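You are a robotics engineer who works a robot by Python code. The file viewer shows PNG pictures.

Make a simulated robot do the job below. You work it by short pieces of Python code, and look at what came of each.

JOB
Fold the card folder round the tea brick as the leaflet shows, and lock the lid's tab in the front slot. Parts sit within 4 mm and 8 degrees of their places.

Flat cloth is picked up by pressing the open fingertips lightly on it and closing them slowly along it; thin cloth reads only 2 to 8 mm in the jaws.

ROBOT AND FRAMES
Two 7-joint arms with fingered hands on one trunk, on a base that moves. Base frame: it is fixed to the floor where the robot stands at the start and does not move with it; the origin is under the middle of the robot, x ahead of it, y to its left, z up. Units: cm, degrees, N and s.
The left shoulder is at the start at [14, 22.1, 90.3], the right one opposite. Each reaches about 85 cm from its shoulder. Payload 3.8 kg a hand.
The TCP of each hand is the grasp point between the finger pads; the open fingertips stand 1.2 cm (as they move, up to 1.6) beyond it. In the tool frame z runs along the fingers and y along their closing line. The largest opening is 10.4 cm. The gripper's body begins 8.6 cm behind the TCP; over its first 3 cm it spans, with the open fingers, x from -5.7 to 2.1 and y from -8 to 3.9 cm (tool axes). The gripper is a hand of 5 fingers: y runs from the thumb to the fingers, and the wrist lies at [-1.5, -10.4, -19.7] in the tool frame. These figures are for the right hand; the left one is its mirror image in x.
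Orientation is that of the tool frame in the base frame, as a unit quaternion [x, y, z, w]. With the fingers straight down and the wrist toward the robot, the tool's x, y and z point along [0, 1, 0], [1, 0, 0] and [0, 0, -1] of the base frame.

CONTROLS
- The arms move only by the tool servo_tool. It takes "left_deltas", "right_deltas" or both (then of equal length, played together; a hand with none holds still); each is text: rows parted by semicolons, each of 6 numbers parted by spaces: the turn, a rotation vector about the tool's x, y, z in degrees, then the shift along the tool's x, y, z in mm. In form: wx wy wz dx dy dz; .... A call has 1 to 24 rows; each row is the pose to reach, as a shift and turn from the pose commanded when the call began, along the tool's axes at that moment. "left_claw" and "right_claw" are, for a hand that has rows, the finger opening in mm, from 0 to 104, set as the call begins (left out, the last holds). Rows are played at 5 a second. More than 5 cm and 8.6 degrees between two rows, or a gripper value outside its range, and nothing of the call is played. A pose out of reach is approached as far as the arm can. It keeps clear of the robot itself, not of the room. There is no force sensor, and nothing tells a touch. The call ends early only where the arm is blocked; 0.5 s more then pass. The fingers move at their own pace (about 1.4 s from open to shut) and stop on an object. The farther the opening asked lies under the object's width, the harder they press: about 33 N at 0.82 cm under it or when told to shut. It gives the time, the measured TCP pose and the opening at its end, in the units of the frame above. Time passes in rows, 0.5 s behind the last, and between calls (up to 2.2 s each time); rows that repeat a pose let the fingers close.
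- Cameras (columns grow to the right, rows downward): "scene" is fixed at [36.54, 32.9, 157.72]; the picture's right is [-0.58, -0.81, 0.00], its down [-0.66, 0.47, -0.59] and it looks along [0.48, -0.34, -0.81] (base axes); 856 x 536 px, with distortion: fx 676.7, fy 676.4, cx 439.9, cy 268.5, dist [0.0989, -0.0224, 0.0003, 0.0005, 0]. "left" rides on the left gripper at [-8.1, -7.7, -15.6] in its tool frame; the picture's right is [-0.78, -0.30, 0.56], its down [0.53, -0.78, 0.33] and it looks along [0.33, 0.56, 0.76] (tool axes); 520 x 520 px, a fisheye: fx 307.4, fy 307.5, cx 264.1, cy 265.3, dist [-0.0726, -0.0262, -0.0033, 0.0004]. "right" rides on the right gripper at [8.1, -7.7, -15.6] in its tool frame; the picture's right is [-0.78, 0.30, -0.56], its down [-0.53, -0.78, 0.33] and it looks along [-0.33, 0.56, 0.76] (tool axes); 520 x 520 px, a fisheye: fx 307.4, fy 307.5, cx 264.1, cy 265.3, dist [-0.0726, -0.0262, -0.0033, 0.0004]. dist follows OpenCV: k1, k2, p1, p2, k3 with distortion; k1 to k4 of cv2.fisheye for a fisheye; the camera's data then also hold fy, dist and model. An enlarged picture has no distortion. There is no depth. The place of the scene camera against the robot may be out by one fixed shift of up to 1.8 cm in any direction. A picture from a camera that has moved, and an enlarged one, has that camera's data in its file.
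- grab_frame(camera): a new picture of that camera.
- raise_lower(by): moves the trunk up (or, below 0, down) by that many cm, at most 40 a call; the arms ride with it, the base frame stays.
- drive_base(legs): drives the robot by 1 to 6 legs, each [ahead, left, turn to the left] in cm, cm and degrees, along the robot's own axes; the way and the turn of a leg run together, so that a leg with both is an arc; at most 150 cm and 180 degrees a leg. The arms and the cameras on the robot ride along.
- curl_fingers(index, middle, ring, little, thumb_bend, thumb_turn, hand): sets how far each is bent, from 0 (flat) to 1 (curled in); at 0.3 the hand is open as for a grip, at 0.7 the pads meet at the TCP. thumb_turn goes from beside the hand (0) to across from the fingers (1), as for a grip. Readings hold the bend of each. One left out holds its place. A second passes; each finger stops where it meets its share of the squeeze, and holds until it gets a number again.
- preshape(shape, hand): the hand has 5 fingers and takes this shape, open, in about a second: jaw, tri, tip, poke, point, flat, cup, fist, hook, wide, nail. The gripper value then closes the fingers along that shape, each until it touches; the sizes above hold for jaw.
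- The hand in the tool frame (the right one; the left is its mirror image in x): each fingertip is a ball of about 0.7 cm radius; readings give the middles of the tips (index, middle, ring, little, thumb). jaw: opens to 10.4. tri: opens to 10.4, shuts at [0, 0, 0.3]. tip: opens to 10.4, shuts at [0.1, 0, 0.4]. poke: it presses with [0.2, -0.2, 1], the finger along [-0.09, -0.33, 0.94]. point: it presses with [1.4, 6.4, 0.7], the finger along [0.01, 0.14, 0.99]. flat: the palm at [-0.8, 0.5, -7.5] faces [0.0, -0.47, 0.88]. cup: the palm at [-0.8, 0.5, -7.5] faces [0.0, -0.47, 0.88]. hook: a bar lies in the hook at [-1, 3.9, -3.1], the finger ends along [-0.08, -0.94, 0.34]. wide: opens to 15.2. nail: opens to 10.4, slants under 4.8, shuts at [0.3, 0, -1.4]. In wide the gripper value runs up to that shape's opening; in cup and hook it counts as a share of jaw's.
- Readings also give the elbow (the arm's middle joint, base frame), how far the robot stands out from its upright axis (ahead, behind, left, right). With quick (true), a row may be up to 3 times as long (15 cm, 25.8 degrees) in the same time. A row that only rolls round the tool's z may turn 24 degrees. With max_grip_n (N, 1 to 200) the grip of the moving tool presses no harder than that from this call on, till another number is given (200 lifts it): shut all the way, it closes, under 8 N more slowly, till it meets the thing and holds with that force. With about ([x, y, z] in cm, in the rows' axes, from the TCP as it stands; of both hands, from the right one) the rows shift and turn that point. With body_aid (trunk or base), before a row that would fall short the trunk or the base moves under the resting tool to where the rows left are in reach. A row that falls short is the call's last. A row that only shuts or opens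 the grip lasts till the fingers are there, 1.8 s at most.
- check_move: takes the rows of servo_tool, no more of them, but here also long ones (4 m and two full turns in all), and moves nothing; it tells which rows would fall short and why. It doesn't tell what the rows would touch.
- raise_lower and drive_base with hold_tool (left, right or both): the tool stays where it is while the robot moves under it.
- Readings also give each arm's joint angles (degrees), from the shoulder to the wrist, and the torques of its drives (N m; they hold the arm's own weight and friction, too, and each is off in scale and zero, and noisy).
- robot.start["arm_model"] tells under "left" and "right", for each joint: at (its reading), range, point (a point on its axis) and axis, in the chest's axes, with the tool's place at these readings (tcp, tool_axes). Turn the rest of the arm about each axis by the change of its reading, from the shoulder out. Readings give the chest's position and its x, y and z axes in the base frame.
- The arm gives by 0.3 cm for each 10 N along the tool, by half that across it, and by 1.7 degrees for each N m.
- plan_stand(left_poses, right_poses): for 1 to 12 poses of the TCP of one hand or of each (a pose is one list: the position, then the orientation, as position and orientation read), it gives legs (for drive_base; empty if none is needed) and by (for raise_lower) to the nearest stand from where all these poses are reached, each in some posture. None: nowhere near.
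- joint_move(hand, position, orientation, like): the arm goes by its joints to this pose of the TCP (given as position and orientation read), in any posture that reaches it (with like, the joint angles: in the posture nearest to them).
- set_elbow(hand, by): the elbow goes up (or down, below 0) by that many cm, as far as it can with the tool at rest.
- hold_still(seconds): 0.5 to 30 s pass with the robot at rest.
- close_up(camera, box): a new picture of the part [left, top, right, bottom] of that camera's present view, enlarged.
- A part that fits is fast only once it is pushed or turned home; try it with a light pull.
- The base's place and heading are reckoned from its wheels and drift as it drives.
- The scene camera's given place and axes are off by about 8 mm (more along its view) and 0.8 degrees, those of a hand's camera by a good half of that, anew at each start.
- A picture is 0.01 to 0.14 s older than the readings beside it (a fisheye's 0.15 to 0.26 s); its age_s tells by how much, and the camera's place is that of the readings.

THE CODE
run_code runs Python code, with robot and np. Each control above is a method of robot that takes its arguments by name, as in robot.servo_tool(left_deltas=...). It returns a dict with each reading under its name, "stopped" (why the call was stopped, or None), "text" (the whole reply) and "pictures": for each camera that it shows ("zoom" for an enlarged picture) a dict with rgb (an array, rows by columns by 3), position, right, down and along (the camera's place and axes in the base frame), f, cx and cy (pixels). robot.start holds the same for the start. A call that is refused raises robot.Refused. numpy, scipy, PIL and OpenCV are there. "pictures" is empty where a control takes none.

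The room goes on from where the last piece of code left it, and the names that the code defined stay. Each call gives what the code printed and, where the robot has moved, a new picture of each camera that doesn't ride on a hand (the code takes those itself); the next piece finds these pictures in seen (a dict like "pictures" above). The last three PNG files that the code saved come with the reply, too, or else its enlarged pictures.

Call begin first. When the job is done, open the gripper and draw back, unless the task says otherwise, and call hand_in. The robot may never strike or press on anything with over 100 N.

Request:
begin()

```text
The code runs in /workdir/runs/start0.
t: 0.0
left_position: [44.11, 18.11, 99.62]
left_orientation: [0.708, 0.706, -0.001, 0.0]
left_opening: 10.36
left_shape: jaw
left_bend: [0.3, 0.3, 0.3, 0.3, 0.3, 0.97]
left_fingertips: [[-0.64, 5.82, 0.31], [1.0, 5.92, 0.41], [2.79, 5.91, -0.02], [4.33, 5.66, -1.84], [-0.01, -5.88, 0.2]]
left_joint angles: [140.2, 56.2, -53.2, 122.2, 96.6, -115.2, 64.9]
left_joint torques: [9.35, -2.66, 4.54, -3.04, -0.63, 0.43, 0.12]
left_elbow: [30.09, 45.0, 99.05]
right_position: [58.94, -17.4, 108.66]
right_orientation: [0.707, 0.707, 0.0, 0.0]
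right_opening: 10.34
right_shape: jaw
right_bend: [0.3, 0.3, 0.3, 0.3, 0.3, 0.97]
right_fingertips: [[0.58, 5.85, 0.31], [-1.11, 5.89, 0.41], [-2.79, 5.85, 0.0], [-4.3, 5.68, -1.87], [0.06, -5.88, 0.19]]
right_joint angles: [143.3, 33.2, -56.0, 79.5, -105.6, 114.9, -140.0]
right_joint torques: [12.75, -2.15, 6.22, 0.42, -0.49, -0.65, -0.05]
right_elbow: [36.45, -35.92, 103.2]
trunk travel left (down, up): [-2.5, 43.1]
robot x, y, heading: [0.05, -0.08, -0.1]
stands out: [66.5, 31.6, 52.6, 44.0]
chest position: [10.46, -0.08, 92.05]
chest axes: [[0.8861, 0.0, -0.4635], [0.0, 1.0, 0.0], [0.4635, 0.0, 0.8861]]
at 0 s; pictures: scene
```

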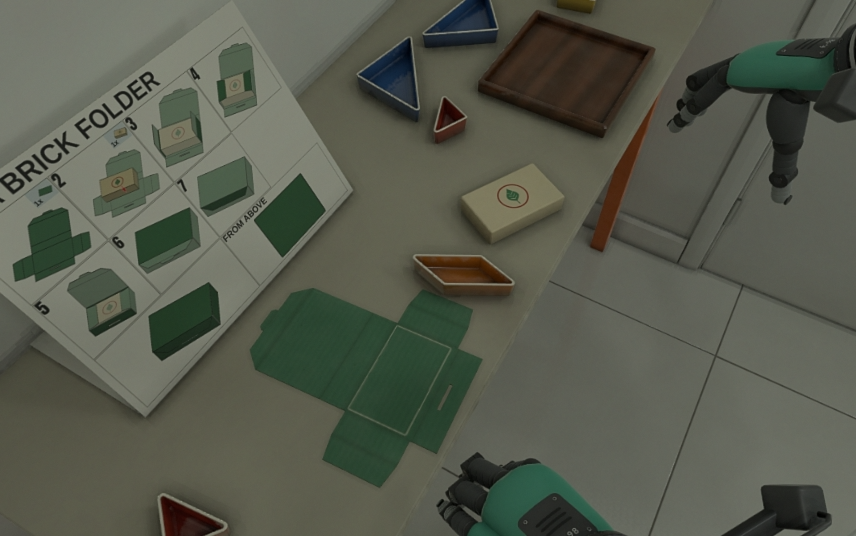

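```python
from PIL import Image
import cv2, json
print({k:(v if k not in('pictures','arm_model','text') else '...') for k,v in robot.start.items()})
print(robot.start['arm_model'])
p=robot.start['pictures']['scene']; print({k:v for k,v in p.items() if k!='rgb'})
def save(pic,name,gain=1.0):
    a=np.clip(pic['rgb'].astype(float)*gain,0,255).astype(np.uint8); Image.fromarray(a).save(name)
r=robot.close_up(camera='scene',box=[0,130,190,320]); z1=r['pictures']['zoom']; save(z1,'a.png',1.5)
print({k:v for k,v in z1.items() if k!='rgb'}, z1['rgb'].shape)
r=robot.close_up(camera='scene',box=[130,20,340,230]); save(r['pictures']['zoom'],'b.png',1.5)
r=robot.close_up(camera='scene',box=[50,170,330,380]); save(r['pictures']['zoom'],'c.png',1.5)
```

```text
{'stopped': None, 'text': '...', 't': 0.0, 'left_position': [44.11, 18.11, 99.62], 'left_orientation': [0.708, 0.706, -0.001, 0.0], 'left_opening': 10.36, 'left_shape': 'jaw', 'left_bend': [0.3, 0.3, 0.3, 0.3, 0.3, 0.97], 'left_fingertips': [[-0.64, 5.82, 0.31], [1.0, 5.92, 0.41], [2.79, 5.91, -0.02], [4.33, 5.66, -1.84], [-0.01, -5.88, 0.2]], 'left_joint angles': [140.2, 56.2, -53.2, 122.2, 96.6, -115.2, 64.9], 'left_joint torques': [9.35, -2.66, 4.54, -3.04, -0.63, 0.43, 0.12], 'left_elbow': [30.09, 45.0, 99.05], 'right_position': [58.94, -17.4, 108.66], 'right_orientation': [0.707, 0.707, 0.0, 0.0], 'right_opening': 10.34, 'right_shape': 'jaw', 'right_bend': [0.3, 0.3, 0.3, 0.3, 0.3, 0.97], 'right_fingertips': [[0.58, 5.85, 0.31], [-1.11, 5.89, 0.41], [-2.79, 5.85, 0.0], [-4.3, 5.68, -1.87], [0.06, -5.88, 0.19]], 'right_joint angles': [143.3, 33.2, -56.0, 79.5, -105.6, 114.9, -140.0], 'right_joint torques': [12.75, -2.15, 6.22, 0.42, -0.49, -0.65, -0.05], 'right_elbow': [36.45, -35.92, 103.2], 'trunk travel left (down, up)':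 [-2.5, 43.1], 'robot x, y, heading': [0.05, -0.08, -0.1], 'stands out': [66.5, 31.6, 52.6, 44.0], 'chest position': [10.46, -0.08, 92.05], 'chest axes': [[0.8861, 0.0, -0.4635], [0.0, 1.0, 0.0], [0.4635, 0.0, 0.8861]], 'pictures': '...', 'arm_model': '...'}
{'left': {'at': [140.23, 56.23, -53.18, 122.19, 96.65, -115.17, 64.87], 'range': [[-66.0, 170.0], [-23.0, 147.0], [-147.0, 147.0], [2.0, 144.0], [-164.0, 164.0], [-115.0, 115.0], [-172.0, 172.0]], 'point': [[3.95, 15.21, 0.01], [3.95, 22.11, 0.01], [7.07, 29.39, 3.76], [14.23, 45.07, 15.14], [12.76, 37.85, 23.18], [7.87, 19.57, 34.99], [12.84, 19.57, 32.63]], 'axis': [[0.0, -1.0, 0.0], [-0.7689, 0.0, 0.6394], [-0.3554, -0.8313, -0.4274], [0.934, -0.3331, -0.1288], [0.2192, 0.8194, -0.5296], [-0.3882, -0.4248, -0.8178], [-0.9034, -0.0001, 0.4289]], 'slides': [False, False, False, False, False, False, False], 'tcp': [26.27, 18.07, 22.35], 'tool_axes': [[-0.0002, 1.0, 0.0], [0.8862, 0.0002, 0.4634], [0.4634, 0.0, -0.8862]]}, 'right': {'at': [143.32, 33.19, -56.04, 79.54, -105.62, 114.95, -139.97], 'range': [[-66.0, 170.0], [-23.0, 147.0], [-147.0, 147.0], [2.0, 144.0], [-164.0, 164.0], [-115.0, 115.0], [-172.0, 172.0]], 'point': [[3.95, -15.21, 0.01], [3.95, -22.11, 0.01], [8.33, -26.91, 5.89], [18.02, -36.05, 21.68], [18.69, -31.89, 31.74], [16.83, -18.89, 49.76], [21.8, -18.89, 47.4]], 'axis': [[0.0, -1.0, 0.0], [0.8022, 0.0, -0.597], [0.4996, -0.5474, 0.6713], [-0.8479, -0.4675, 0.2499], [-0.0834, 0.5831, 0.8081], [-0.2759, 0.7657, -0.581], [0.9034, 0.0001, -0.4289]], 'slides': [False, False, False, False, False, False, False], 'tcp': [35.23, -17.38, 37.12], 'tool_axes': [[-0.0001, 1.0, 0.0], [0.8862, 0.0001, 0.4634], [0.4634, 0.0001, -0.8862]]}}
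{'position': array([ 36.54,  32.9 , 157.72]), 'right': array([-0.5834, -0.8122,  0.    ]), 'down': array([-0.6578,  0.4726, -0.5865]), 'along': array([ 0.4763, -0.3422, -0.8099]), 'f': 676.7, 'cx': 439.9, 'cy': 268.5, 'fy': 676.4, 'dist': array([ 0.0989, -0.0224,  0.0003,  0.0005,  0.    ]), 'model': 'radial', 'age_s': 0.035}
{'position': array([ 36.54,  32.9 , 157.72]), 'right': array([-0.5834, -0.8122,  0.    ]), 'down': array([-0.6578,  0.4726, -0.5865]), 'along': array([ 0.4763, -0.3422, -0.8099]), 'f': 1938.5, 'cx': 1228.0, 'cy': 390.8, 'age_s': 0.035} (537, 856, 3)
at 0 s; pictures: a.png, b.png, c.png
```

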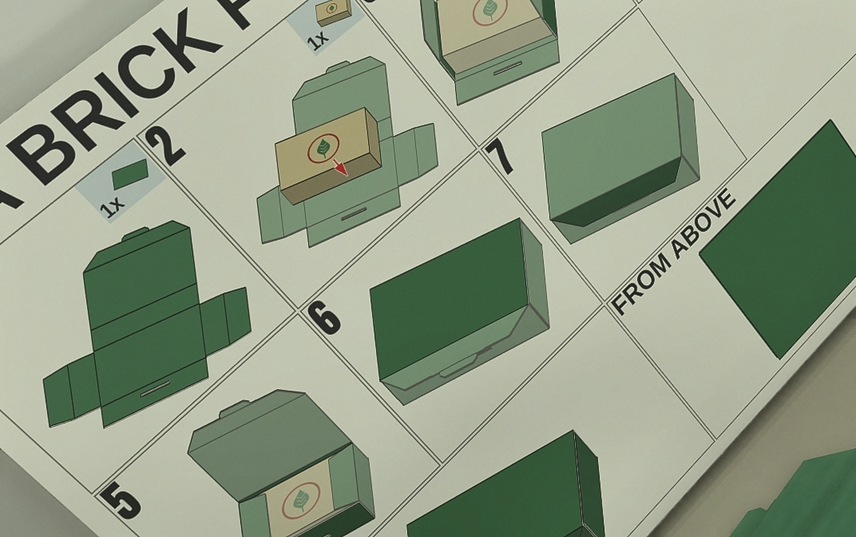

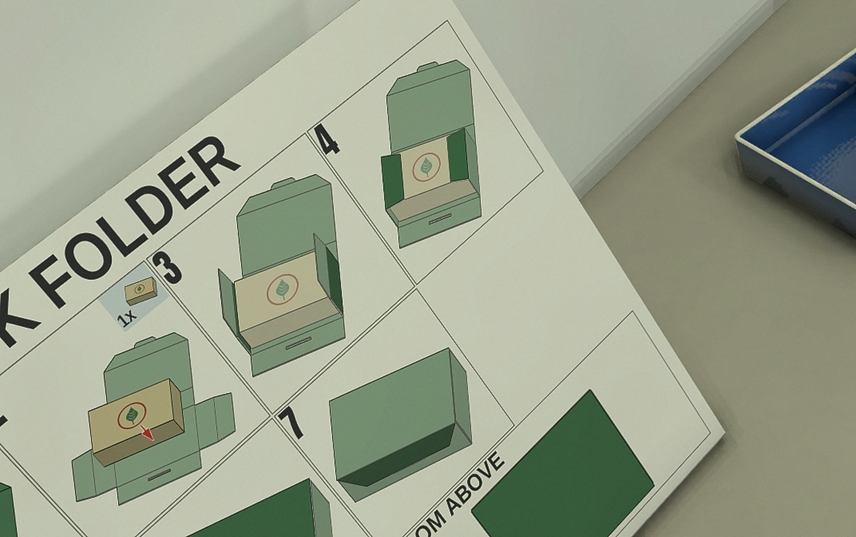

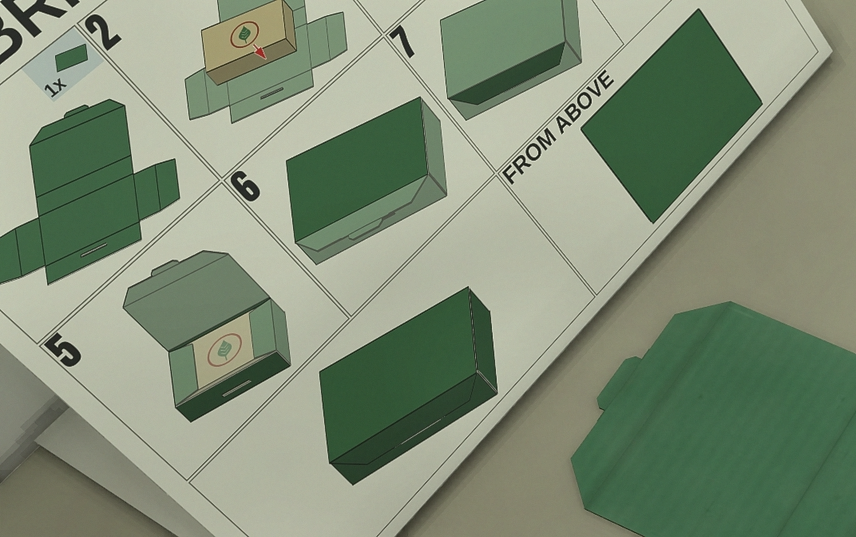

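```python
r=robot.close_up(camera='scene',box=[235,270,505,500]); zf=r['pictures']['zoom']; save(zf,'a.png',1.8)
r=robot.close_up(camera='scene',box=[120,195,230,290]); save(r['pictures']['zoom'],'b.png',1.6)
r=robot.close_up(camera='scene',box=[55,255,235,370]); save(r['pictures']['zoom'],'c.png',1.8)
```

```text
at 0 s; pictures: a.png, b.png, c.png
```

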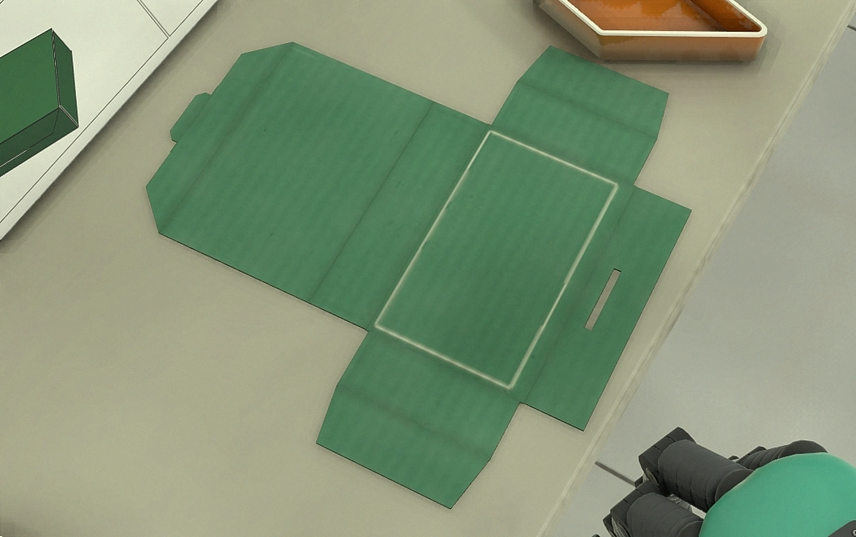

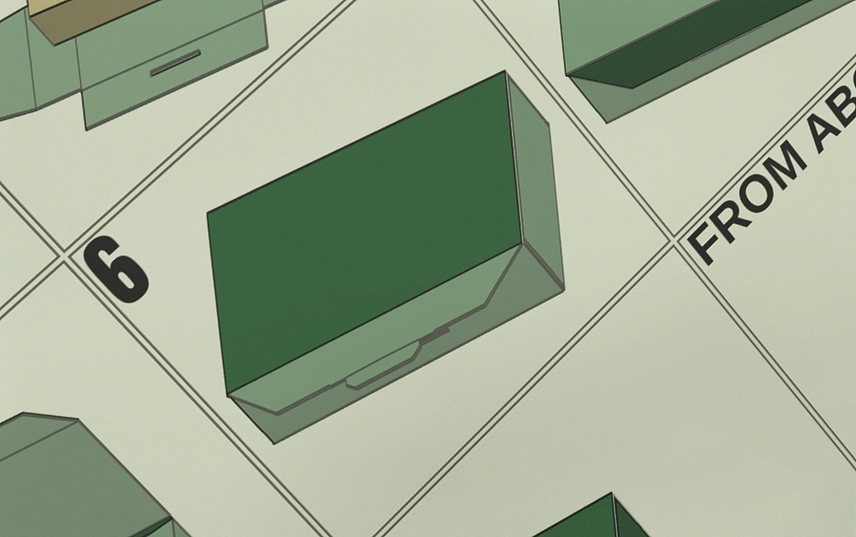

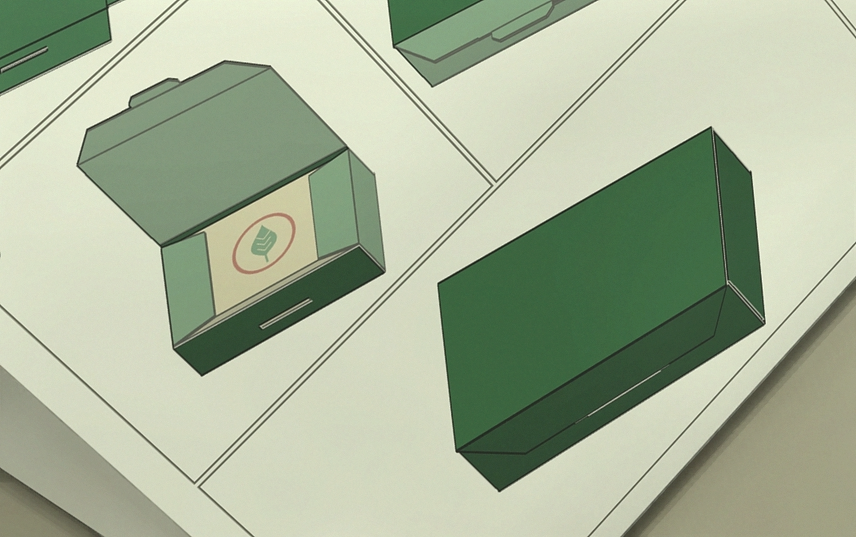

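```python
rl=robot.grab_frame(camera='left'); L0=rl['pictures']['left']; save(L0,'a.png',1.3)
rr=robot.grab_frame(camera='right'); R0=rr['pictures']['right']; save(R0,'b.png',1.3)
print({k:v for k,v in L0.items() if k!='rgb'})
print({k:v for k,v in R0.items() if k!='rgb'})
S0=robot.start['pictures']['scene']
r=robot.close_up(camera='scene',box=[185,140,280,230]); save(r['pictures']['zoom'],'c.png',1.6)
```

```text
{'position': array([ 36.43,   9.96, 115.39]), 'right': array([-0.2969, -0.7764, -0.556 ]), 'down': array([-0.7771,  0.5348, -0.3317]), 'along': array([ 0.5549,  0.3336, -0.7621]), 'f': 307.4, 'cx': 264.1, 'cy': 265.3, 'fy': 307.5, 'dist': array([-0.0726, -0.0262, -0.0033,  0.0004]), 'model': 'fisheye', 'age_s': 0.194}
{'position': array([ 50.96,  -9.37, 124.13]), 'right': array([ 0.2966, -0.7751,  0.5579]), 'down': array([-0.7774, -0.5353, -0.3303]), 'along': array([ 0.5546, -0.3358, -0.7613]), 'f': 307.4, 'cx': 264.1, 'cy': 265.3, 'fy': 307.5, 'dist': array([-0.0726, -0.0262, -0.0033,  0.0004]), 'model': 'fisheye', 'age_s': 0.223}
at 0 s; pictures: a.png, b.png, c.png
```

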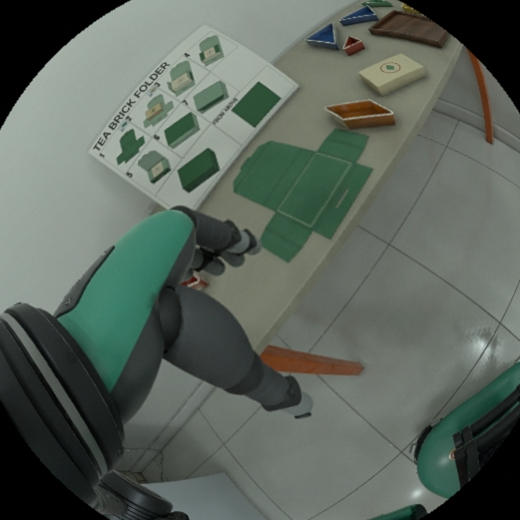

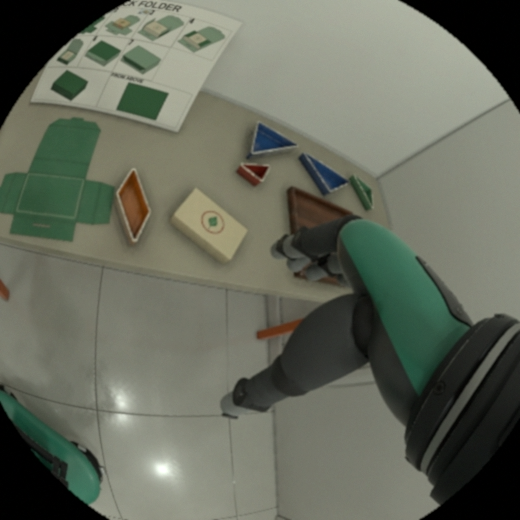

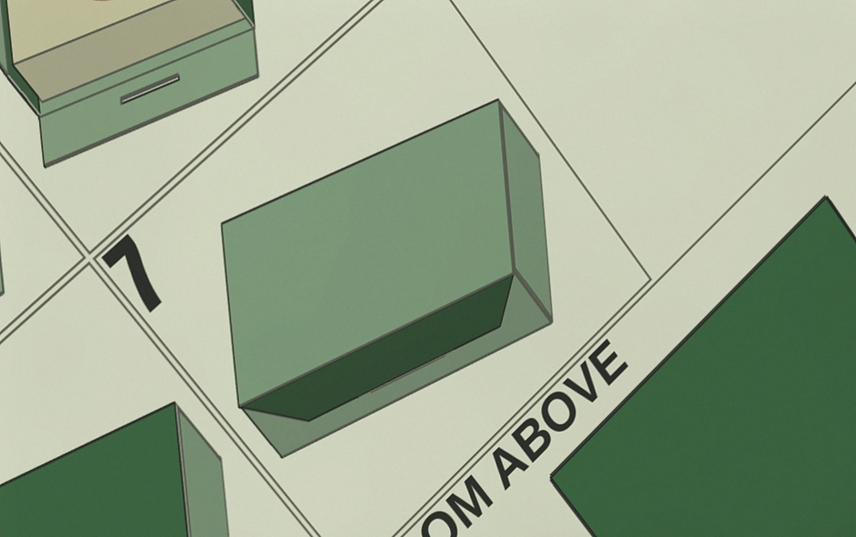

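```python
from scipy.spatial.transform import Rotation as Rot
from scipy.optimize import least_squares
np.set_printoptions(precision=2,suppress=True,linewidth=160)
def camR(p):
    M=np.array([p['right'],p['down'],p['along']],float).T
    U,_,Vt=np.linalg.svd(M); return U@Vt
def Kof(p): return np.array([[p['f'],0,p['cx']],[0,p.get('fy',p['f']),p['cy']],[0,0,1.]])
def ray(p,uv):
    uv=np.array(uv,float).reshape(-1,1,2); K=Kof(p); m=p.get('model')
    if m=='fisheye': n=cv2.fisheye.undistortPoints(uv,K,np.array(p['dist'],float))
    elif m=='radial': n=cv2.undistortPoints(uv,K,np.array(p['dist'],float))
    else: n=cv2.undistortPoints(uv,K,None)
    n=n.reshape(-1,2); d=np.c_[n,np.ones(len(n))]@camR(p).T
    return d/np.linalg.norm(d,axis=1)[:,None]
def proj(p,P):
    P=np.array(P,float).reshape(-1,3); c=(P-p['position'])@camR(p); K=Kof(p); m=p.get('model')
    if m=='fisheye':
        r=np.hypot(c[:,0],c[:,1]); th=np.arctan2(r,c[:,2]); k=p['dist']
        td=th*(1+k[0]*th**2+k[1]*th**4+k[2]*th**6+k[3]*th**8); n=c[:,:2]*(td/np.maximum(r,1e-9))[:,None]
    else:
        n=c[:,:2]/c[:,2:]
        if m=='radial':
            k=p['dist']; r2=(n**2).sum(1); x,y=n.T; f=1+k[0]*r2+k[1]*r2**2+k[4]*r2**3
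            n=np.c_[x*f+2*k[2]*x*y+k[3]*(r2+2*x*x), y*f+k[2]*(r2+2*y*y)+2*k[3]*x*y]
    return np.c_[K[0,0]*n[:,0]+K[0,2],K[1,1]*n[:,1]+K[1,2]]
def onz(p,uv,z):
    d=ray(p,uv); o=np.array(p['position'],float); return o+d*((z-o[2])/d[:,2])[:,None]
def tri(obs):
    A=np.zeros((3,3));b=np.zeros(3)
    for p,uv in obs:
        d=ray(p,uv)[0]; M=np.eye(3)-np.outer(d,d); A+=M; b+=M@p['position']
    X=np.linalg.solve(A,b)
    return X,[np.linalg.norm(np.cross(X-p['position'],ray(p,uv)[0])) for p,uv in obs]
print(tri([(zf,(691,210)),(L0,(372,169)),(R0,(73,241))]))
print(tri([(zf,(584,430)),(L0,(331,239)),(R0,(10,233))]))
print(tri([(zf,(491,131)),(L0,(317,153)),(R0,(83,178))]))
print(tri([(zf,(668,93)),(L0,(367,135)),(R0,(109,223))]))
print(tri([(S0,(513,195)),(L0,(390,68)),(R0,(213,222))]))
r=robot.close_up(camera='left',box=[220,110,390,280]); zl=r['pictures']['zoom']; save(zl,'a.png',1.6)
r=robot.close_up(camera='right',box=[0,100,160,260]); zr=r['pictures']['zoom']; save(zr,'b.png',1.6)
r=robot.close_up(camera='scene',box=[400,150,580,310]); zb=r['pictures']['zoom']; save(zb,'c.png',1.6)
```

```text
(array([68.06,  3.04, 76.91]), [np.float64(0.45573194860964683), np.float64(0.13488104144300986), np.float64(0.4320908041045031)])
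(array([61.5 , 15.19, 76.61]), [np.float64(0.20149864170128562), np.float64(0.12972599389346245), np.float64(0.269241575228774)])
(array([78.94,  9.24, 76.82]), [np.float64(0.5930672106862069), np.float64(0.3544475488196645), np.float64(0.4933228895732994)])
(array([74.77, -0.57, 77.19]), [np.float64(0.6127029177070407), np.float64(0.059924713512755204), np.float64(0.6442625432334012)])
(array([ 86.21, -16.81,  79.34]), [np.float64(1.1039336909735085), np.float64(0.17119960108108156), np.float64(0.94200125732383)])
at 0 s; pictures: a.png, b.png, c.png
```

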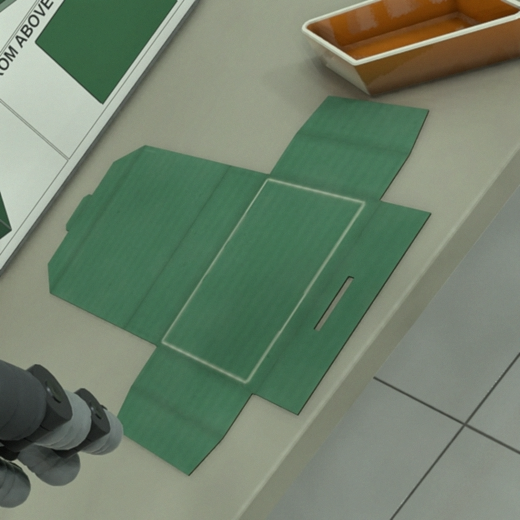

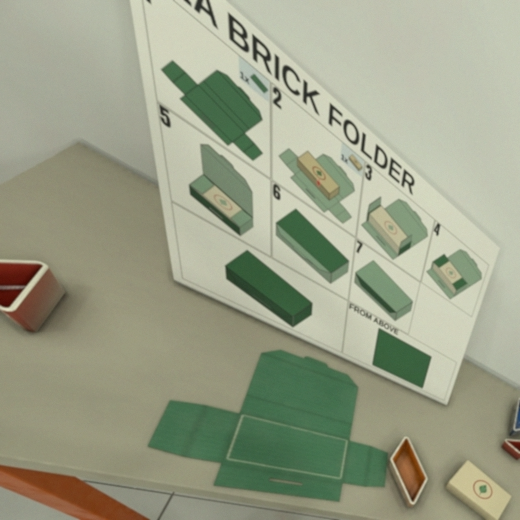

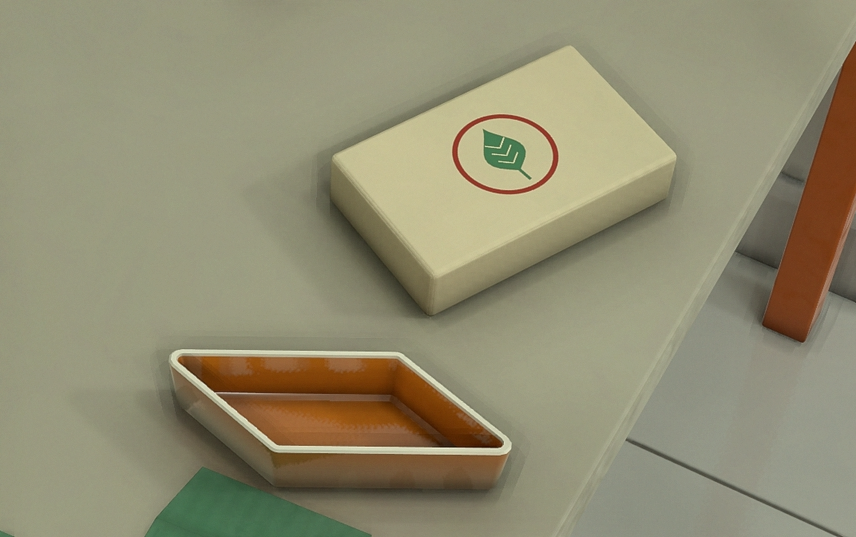

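```python
def topview(p,z,c,half,ang=0,res=0.05,gain=1.6,grid=None):
    # picture up = direction ang (deg, from +x), picture right = up rotated -90
    a=np.radians(ang); up=np.array([np.cos(a),np.sin(a),0]); rt=np.array([np.sin(a),-np.cos(a),0])
    nx=int(2*half[0]/res); ny=int(2*half[1]/res)
    u=(np.arange(nx)+.5)*res-half[0]; v=half[1]-(np.arange(ny)+.5)*res
    U,V=np.meshgrid(u,v); P=np.array([c[0],c[1],z])+U[...,None]*rt+V[...,None]*up
    uv=proj(p,P.reshape(-1,3)).reshape(ny,nx,2).astype(np.float32)
    im=cv2.remap(p['rgb'],uv[...,0],uv[...,1],cv2.INTER_CUBIC)
    im=np.clip(im.astype(float)*gain,0,255).astype(np.uint8)
    if grid:
        for g in np.arange(-np.floor(half[0]/grid)*grid,half[0],grid):
            x=int((g+half[0])/res); cv2.line(im,(x,0),(x,8),(255,255,0),1); cv2.putText(im,'%g'%g,(x-6,20),0,0.35,(255,255,0),1)
        for g in np.arange(-np.floor(half[1]/grid)*grid,half[1],grid):
            y=int((half[1]-g)/res); cv2.line(im,(0,y),(8,y),(255,255,0),1); cv2.putText(im,'%g'%g,(10,y+4),0,0.35,(255,255,0),1)
    return im
ZT=76.8
Image.fromarray(topview(S0,ZT,(85,0),(50,40),0,0.1,grid=5)).save('a.png')
pts={'frontR':(691,210),'frontL':(584,430),'baseFR':(635,185),'baseFL':(520,402),'baseBR':(492,124),'baseBL':(368,331),'wBR':(491,131),'wFR':(617,184),'wFL':(511,388),'wBL':(376,326),
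'lidR':(293,42),'lidL':(159,233),'flapR':(241,54),'flapL':(146,187),'backR':(433,100),'backL':(309,303),'sRb':(552,45),'sRf':(668,93),'sLb':(316,442),'sLf':(451,508),'slotR':(618,270),'slotL':(589,329)}
W={k:onz(zf,v,ZT)[0] for k,v in pts.items()}
for k in W: print(k,W[k])
d=W['frontL']-W['frontR']; print(np.linalg.norm(d),np.degrees(np.arctan2(d[1],d[0])))
cF=(W['baseFR']+W['baseFL']+W['baseBR']+W['baseBL'])/4; print(cF)
angF=np.degrees(np.arctan2(d[1],d[0]))-90
Image.fromarray(topview(zf,ZT,cF+5*np.array([np.cos(np.radians(angF)),np.sin(np.radians(angF)),0]),(17,17),angF,0.035,gain=1.8,grid=1)).save('b.png')
```

```text
frontR [68.59  2.85 76.8 ]
frontL [61.62 15.34 76.8 ]
baseFR [71.76  4.48 76.8 ]
baseFL [64.83 17.2  76.8 ]
baseBR [79.98  8.9  76.8 ]
baseBL [72.98 21.64 76.8 ]
wBR [79.62  9.22 76.8 ]
wFR [72.41  5.28 76.8 ]
wFL [65.75 17.15 76.8 ]
wBL [72.97 21.14 76.8 ]
lidR [91.99 15.56 76.8 ]
lidL [84.97 28.16 76.8 ]
flapR [93.06 18.57 76.8 ]
flapL [88.08 27.43 76.8 ]
backR [83.44 10.84 76.8 ]
backL [76.28 23.42 76.8 ]
sRb [82.55  2.79 76.8 ]
sRf [75.64 -0.87 76.8 ]
sLb [69.23 27.04 76.8 ]
sLf [62.23 23.2  76.8 ]
slotR [67.99  8.46 76.8 ]
slotL [66.07 11.82 76.8 ]
14.3005693367972 119.190542752939
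[72.39 13.05 76.8 ]
at 0 s; pictures: a.png, b.png
```

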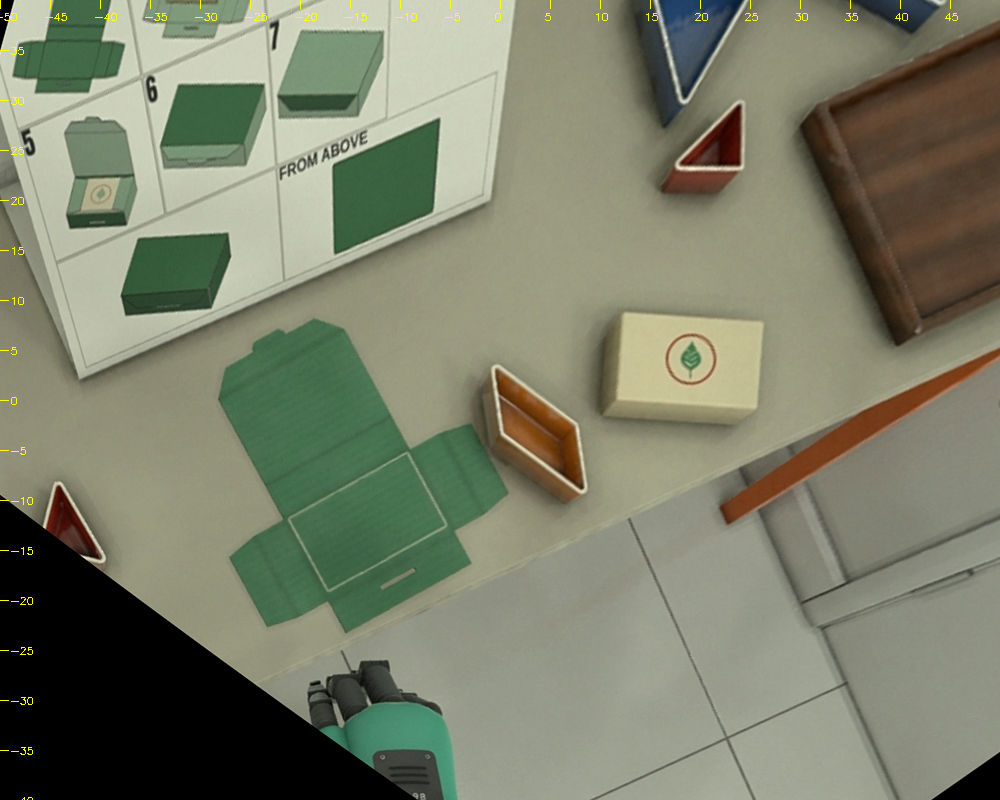

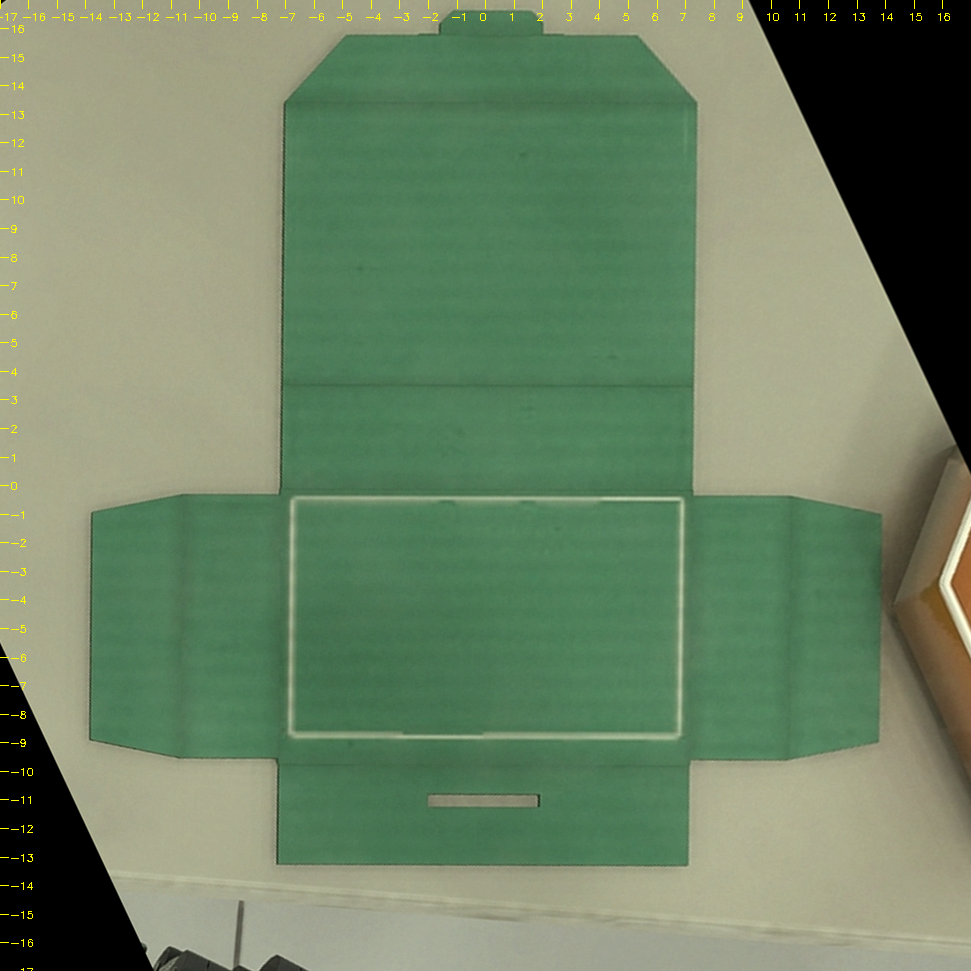

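```python
import time
print('edge',onz(S0,[(440,455),(545,282),(660,90)],ZT))
print('leg feet',onz(L0,[(361,368),(490,141)],0),onz(S0,[(597,249)],0),onz(R0,[(260,335),(5,297)],0))
for h in (2.8,3.0,3.2,3.4):
    T=onz(zb,[(333,157),(571,44),(677,155),(433,277)],ZT+h); B=onz(zb,[(331,201),(431,317),(670,195)],ZT)
    print(h,T[:,:2].ravel(),B[:,:2].ravel())
r=robot.close_up(camera='scene',box=[240,280,340,380]); save(r['pictures']['zoom'],'a.png',2)
r=robot.close_up(camera='left',box=[225,135,290,200]); save(r['pictures']['zoom'],'b.png',1.8)
r=robot.close_up(camera='left',box=[170,200,280,310]); save(r['pictures']['zoom'],'c.png',1.8)
```

```text
edge [[ 61.24  15.14  76.8 ]
 [ 73.26 -12.27  76.8 ]
 [ 93.2  -56.28  76.8 ]]
leg feet [[ 54.33  37.94   0.  ]
 [104.86 -75.51   0.  ]] [[108.23 -75.13   0.  ]] [[105.37 -75.32   0.  ]
 [ 53.93  38.77  -0.  ]]
2.8 [ 91.61 -10.74  90.76 -24.31  82.48 -23.66  83.36 -10.09] [ 91.43 -10.58  83.27 -10.12  82.43 -23.73]
3.0 [ 91.47 -10.63  90.62 -24.16  82.36 -23.52  83.24  -9.98] [ 91.43 -10.58  83.27 -10.12  82.43 -23.73]
3.2 [ 91.33 -10.52  90.48 -24.01  82.24 -23.37  83.12  -9.87] [ 91.43 -10.58  83.27 -10.12  82.43 -23.73]
3.4 [ 91.18 -10.41  90.34 -23.87  82.13 -23.23  83.    -9.76] [ 91.43 -10.58  83.27 -10.12  82.43 -23.73]
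at 0 s; pictures: a.png, b.png, c.png
```

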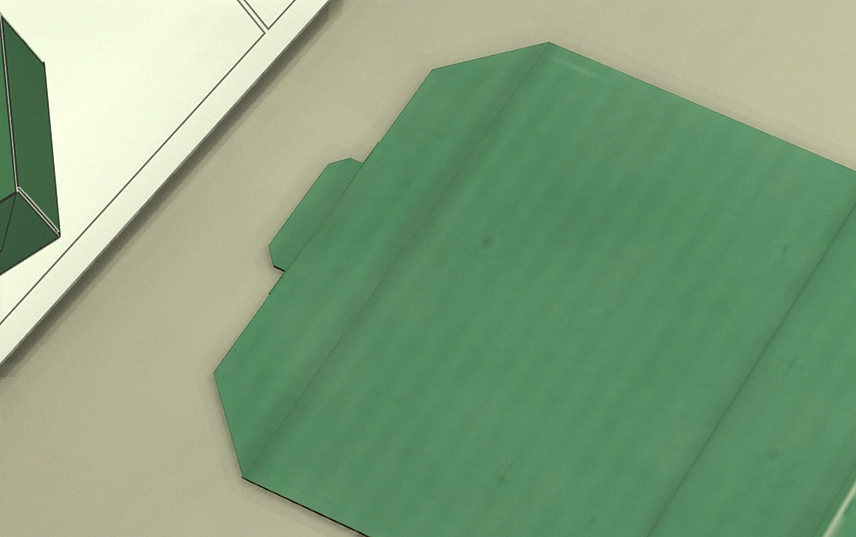

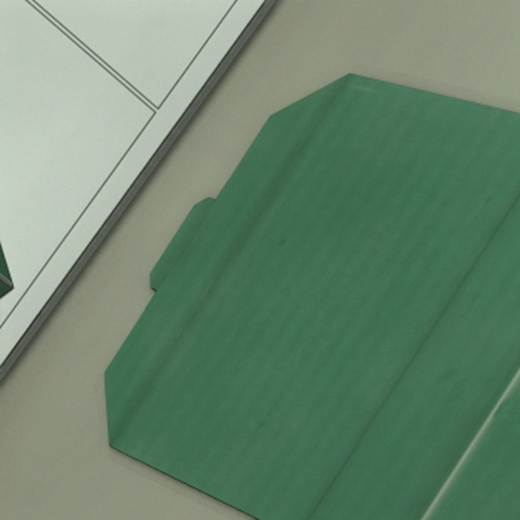

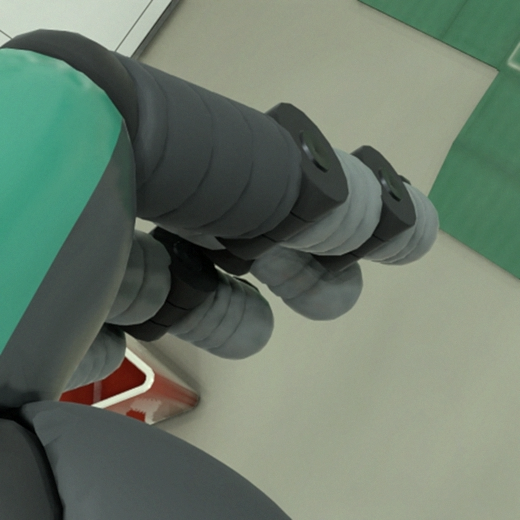

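```python
ST={}
def upd(r):
    global LAST
    LAST=r
    for k,v in r.items():
        if k not in('pictures','text'): ST[k]=v
    if r.get('stopped'): print('STOPPED:',r['stopped'])
    return r
upd(robot.start)
r=upd(robot.raise_lower(by=20)); print(r['text'])
r=upd(robot.drive_base(legs=[[0,0,24.2],[17,-20,0]])); print(r['text'])
```

```text
t: 3.0
left_position: [44.17, 17.96, 119.57]
left_orientation: [0.708, 0.706, -0.002, 0.0]
left_opening: 10.36
left_shape: jaw
left_bend: [0.3, 0.3, 0.3, 0.3, 0.3, 0.97]
left_fingertips: [[-0.64, 5.82, 0.31], [1.0, 5.92, 0.41], [2.79, 5.91, -0.02], [4.33, 5.66, -1.84], [-0.01, -5.88, 0.2]]
left_joint angles: [99.3, 48.9, -44.7, 116.3, 75.8, -114.2, 55.2]
left_joint torques: [13.01, -1.08, 6.03, -1.24, -0.49, 0.45, 0.13]
left_elbow: [25.62, 42.83, 117.09]
right_position: [59.03, -17.37, 128.48]
right_orientation: [0.706, 0.708, 0.0, 0.001]
right_opening: 10.34
right_shape: jaw
right_bend: [0.3, 0.3, 0.3, 0.3, 0.3, 0.97]
right_fingertips: [[0.58, 5.85, 0.31], [-1.11, 5.89, 0.41], [-2.79, 5.85, 0.0], [-4.3, 5.68, -1.87], [0.06, -5.88, 0.19]]
right_joint angles: [123.9, 30.7, -69.7, 67.5, -104.6, 99.4, -146.2]
right_joint torques: [15.26, -2.54, 7.45, 0.55, -0.41, -0.63, -0.11]
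right_elbow: [28.5, -34.75, 127.14]
trunk travel left (down, up): [-22.5, 23.1]
robot x, y, heading: [0.05, -0.08, -0.1]
stands out: [66.6, 31.6, 50.6, 42.3]
chest position: [1.1, 0.14, 115.41]
chest axes: [[0.99, 0.0, -0.1408], [0.0, 1.0, 0.0], [0.1408, 0.0, 0.99]]
t: 6.9
left_position: [56.74, 23.31, 119.7]
left_orientation: [0.544, 0.839, -0.001, 0.0]
left_opening: 10.36
left_shape: jaw
left_bend: [0.3, 0.3, 0.3, 0.3, 0.3, 0.97]
left_fingertips: [[-0.64, 5.82, 0.31], [1.0, 5.92, 0.41], [2.79, 5.91, -0.02], [4.33, 5.66, -1.84], [-0.01, -5.88, 0.2]]
left_joint angles: [99.5, 48.8, -44.6, 116.2, 75.9, -114.3, 55.2]
left_joint torques: [12.97, -1.1, 5.8, -1.19, -0.59, 0.43, 0.14]
left_elbow: [29.56, 38.54, 117.47]
right_position: [84.72, -2.98, 128.61]
right_orientation: [0.543, 0.84, 0.001, 0.0]
right_opening: 10.34
right_shape: jaw
right_bend: [0.3, 0.3, 0.3, 0.3, 0.3, 0.97]
right_fingertips: [[0.58, 5.85, 0.31], [-1.11, 5.89, 0.41], [-2.79, 5.85, 0.0], [-4.3, 5.68, -1.87], [0.06, -5.88, 0.19]]
right_joint angles: [124.2, 30.4, -69.7, 67.0, -104.6, 99.6, -146.4]
right_joint torques: [15.17, -2.13, 7.19, 0.35, -0.4, -0.67, -0.06]
right_elbow: [63.86, -31.09, 127.41]
trunk travel left (down, up): [-22.6, 23.1]
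robot x, y, heading: [23.66, -11.1, 24.0]
stands out: [66.6, 36.6, 50.5, 42.2]
chest position: [24.88, -10.79, 115.22]
chest axes: [[0.9033, 0.4051, -0.141], [-0.4091, 0.9125, 0.0007], [0.129, 0.057, 0.99]]
at 7 s; pictures: scene
```

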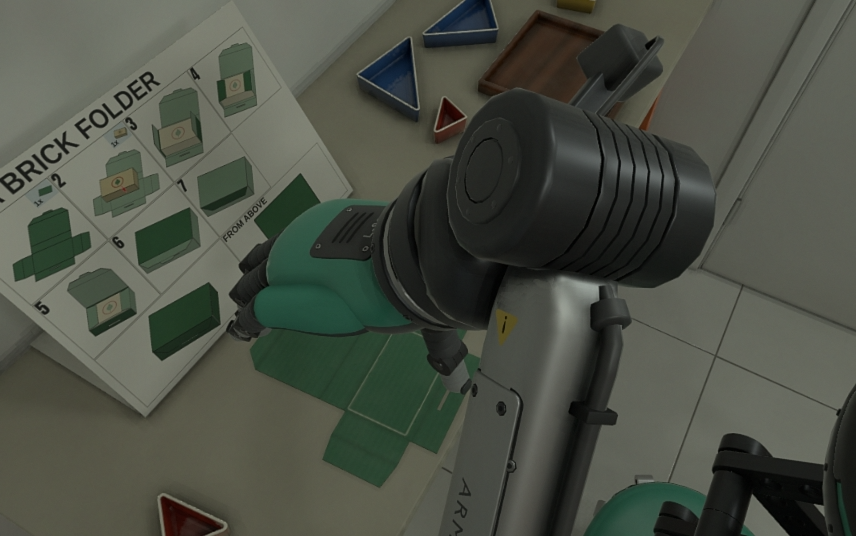

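```python
AM=robot.start['arm_model']
TH=np.radians(24.1); RT=Rot.from_euler('z',TH).as_matrix()   # table frame -> base
def T2B(p): return np.array(p,float)@RT.T
def B2T(p): return np.array(p,float)@RT
def chest():
    return np.array(ST['chest position']),Rot.from_matrix(np.array(ST['chest axes']).T).as_matrix()
def fk(h,q,ch=None):
    m=AM[h]; c,Rc=ch or chest(); R=np.eye(3); t=np.zeros(3); pts=[]
    for i in range(7):
        a=np.array(m['axis'][i]); a=a/np.linalg.norm(a); p=np.array(m['point'][i])
        pts.append(R@p+t)
        Ri=Rot.from_rotvec(a*np.radians(q[i]-m['at'][i])).as_matrix()
        t=R@(p-Ri@p)+t; R=R@Ri
    P=R@np.array(m['tcp'])+t; Rt=R@np.array(m['tool_axes']).T
    return c+Rc@P,Rc@Rt,np.array(pts)@Rc.T+c
def meas(h):
    return np.array(ST[h+'_position'],float),Rot.from_quat(ST[h+'_orientation']).as_matrix()
for h in('left','right'):
    P,R_,pts=fk(h,ST[h+'_joint angles']); print(P,meas(h)[0],pts[3],ST[h+'_elbow'],np.degrees(Rot.from_matrix(R_.T@meas(h)[1]).magnitude()))
def ik(h,P,R,q0=None,w=0.02):
    m=AM[h]; lo,hi=np.array(m['range']).T; q0=np.clip(np.array(q0 if q0 is not None else ST[h+'_joint angles'],float),lo+1,hi-1); ch=chest()
    def f(q):
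        p,r,_=fk(h,q,ch); return np.r_[p-P,np.degrees(Rot.from_matrix(r@R.T).as_rotvec())*0.5,w*0.1*(q-q0)]
    s=least_squares(f,q0,bounds=(lo+0.5,hi-0.5),max_nfev=60); return s.x,np.linalg.norm(s.fun[:6])
CMD={}
def sync(h=None):
    for k in ([h] if h else ['left','right']): CMD[k]=meas(k)
sync()
def interp(start,wps,step=3.0,astep=7.5):
    out=[];P0,R0=start
    for w in wps:
        P1,R1=np.array(w[0],float),w[1]; st=w[2] if len(w)>2 else step
        rv=Rot.from_matrix(R0.T@R1).as_rotvec()
        n=max(1,int(np.ceil(max(np.linalg.norm(P1-P0)/st,np.degrees(np.linalg.norm(rv))/astep)-1e-6)))
        for i in range(1,n+1): out.append((P0+(P1-P0)*i/n,R0@Rot.from_rotvec(rv*i/n).as_matrix()))
        P0,R0=P1,R1
    return out
def rows(start,poses):
    P0,R0=start
    return '; '.join(' '.join('%.3f'%x for x in np.r_[np.degrees(Rot.from_matrix(R0.T@R).as_rotvec()),10*R0.T@(P-P0)]) for P,R in poses)
def play(left=None,right=None,step=3.0,astep=7.5,lc=None,rc=None,quiet=False,**kw):
    seq={}
    for h,w in(('left',left),('right',right)):
        if w is not None: seq[h]=interp(CMD[h],w,step,astep)
    n=max(len(s) for s in seq.values())
    for h in seq: seq[h]+= [seq[h][-1]]*(n-len(seq[h]))
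    for i in range(0,n,24):
        a=dict(kw)
        for h in seq: a[h+'_deltas']=rows(CMD[h],seq[h][i:i+24])
        if i==0:
            if lc is not None: a['left_claw']=lc
            if rc is not None: a['right_claw']=rc
        r=upd(robot.servo_tool(**a))
        for h in seq: CMD[h]=seq[h][min(i+24,n)-1]
        if r.get('stopped'):
            print(r['text'][:600])
            for h in seq: sync(h)
            return False
    if not quiet:
        for h in seq: rep(h)
    return True
def rep(h):
    P,R=meas(h); e=B2T(P-CMD[h][0]); er=np.degrees(Rot.from_matrix(R@CMD[h][1].T).as_rotvec())
    print(h,'T',B2T(P),'err',e,'rot',B2T(er),'open',ST[h+'_opening'],'q',np.round(ST[h+'_joint angles']))
def chk(h,wps):
    poses=[(np.array(w[0],float),w[1]) for w in wps]
    r=robot.check_move(**{h+'_deltas':rows(CMD[h],poses)}); print(r['text'])
RD=np.array([[0,1,0],[1,0,0],[0,0,-1.]]).T
def ori(yaw=0,pitch=0,roll=0):
    # table frame. yaw: heading of tool y; pitch>0: tool z leans toward tool y (forward); roll about heading
    return RT@Rot.from_euler('z',yaw,degrees=True).as_matrix()@Rot.from_euler('x',roll,degrees=True).as_matrix()@Rot.from_euler('y',-pitch,degrees=True).as_matrix()@RD
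def wp(p,R,*a): return (T2B(p),R)+a
print(B2T(meas('left')[0]),B2T(meas('right')[0]),B2T(cF),B2T([86.9,-17.1,0]),B2T(S0['position']))
chk('left',[wp((55,15,105),ori(-20))]); chk('right',[wp((66,-40,100),ori(0))])
```

```text
[ 56.73  23.25 119.66] [ 56.74  23.31 119.7 ] [ 29.91  38.27 117.32] [29.56, 38.54, 117.47] 0.05666149988391948
[ 84.71  -3.02 128.58] [ 84.72  -2.98 128.61] [ 63.95 -31.1  127.27] [63.86, -31.09, 127.41] 0.08624470375953154
[ 61.31  -1.89 119.7 ] [ 76.12 -37.31 128.61] [ 71.41 -17.64  76.8 ] [ 72.34 -51.09   0.  ] [ 46.79  15.11 157.72]
every row is in reach
left fingertips at the last pose, as now bent (base frame): [[49.8, 36.0, 104.7], [49.8, 37.7, 104.6], [49.7, 39.4, 105.0], [49.3, 40.9, 106.9], [38.1, 35.8, 104.8]]
every row is in reach
right fingertips at the last pose, as now bent (base frame): [[81.5, -6.6, 99.8], [82.3, -8.1, 99.7], [83.0, -9.7, 100.1], [83.4, -11.1, 102.0], [71.1, -12.0, 99.9]]
at 7 s; pictures: scene
```

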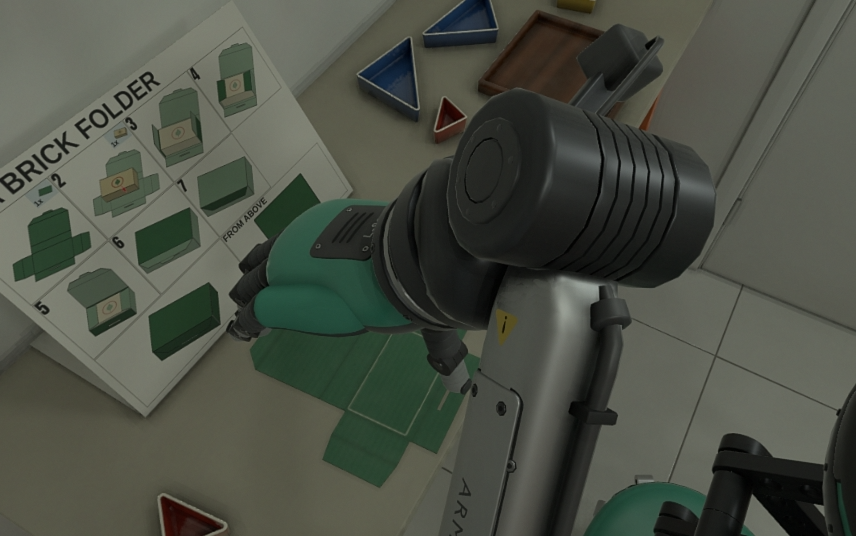

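```python
play(left=[wp((60,8,108),ori(-15)),wp((62,6,97),ori(-25))],right=[wp((68,-36,112),ori(0)),wp((70,-36,97),ori(10))])
def grab(cam,name=None,gain=1.5):
    p=robot.grab_frame(camera=cam)['pictures'][cam]; p=dict(p); p['cam']=cam
    if cam!='scene': p['tool']=meas(cam)
    if name: save(p,name,gain)
    return p
def zoom(cam,box,name=None,gain=1.6):
    p=dict(robot.close_up(camera=cam,box=[float(b) for b in box])['pictures']['zoom']); p['cam']=cam
    if cam!='scene': p['tool']=meas(cam)
    if name: save(p,name,gain)
    return p
L1=grab('left','a.png'); R1=grab('right','b.png')
```

```text
left T [61.86  5.88 97.1 ] err [-0.14 -0.12  0.1 ] rot [-0.19  0.17  0.09] open 10.36 q [ 72.  86. -59. 128.  80. -59.  20.]
right T [ 69.67 -35.93  97.03] err [-0.33  0.07  0.03] rot [-0.2  -0.3  -0.05] open 10.37 q [  93.   58.  -81.  117. -119.   71. -129.]
at 10 s; pictures: scene, a.png, b.png
```

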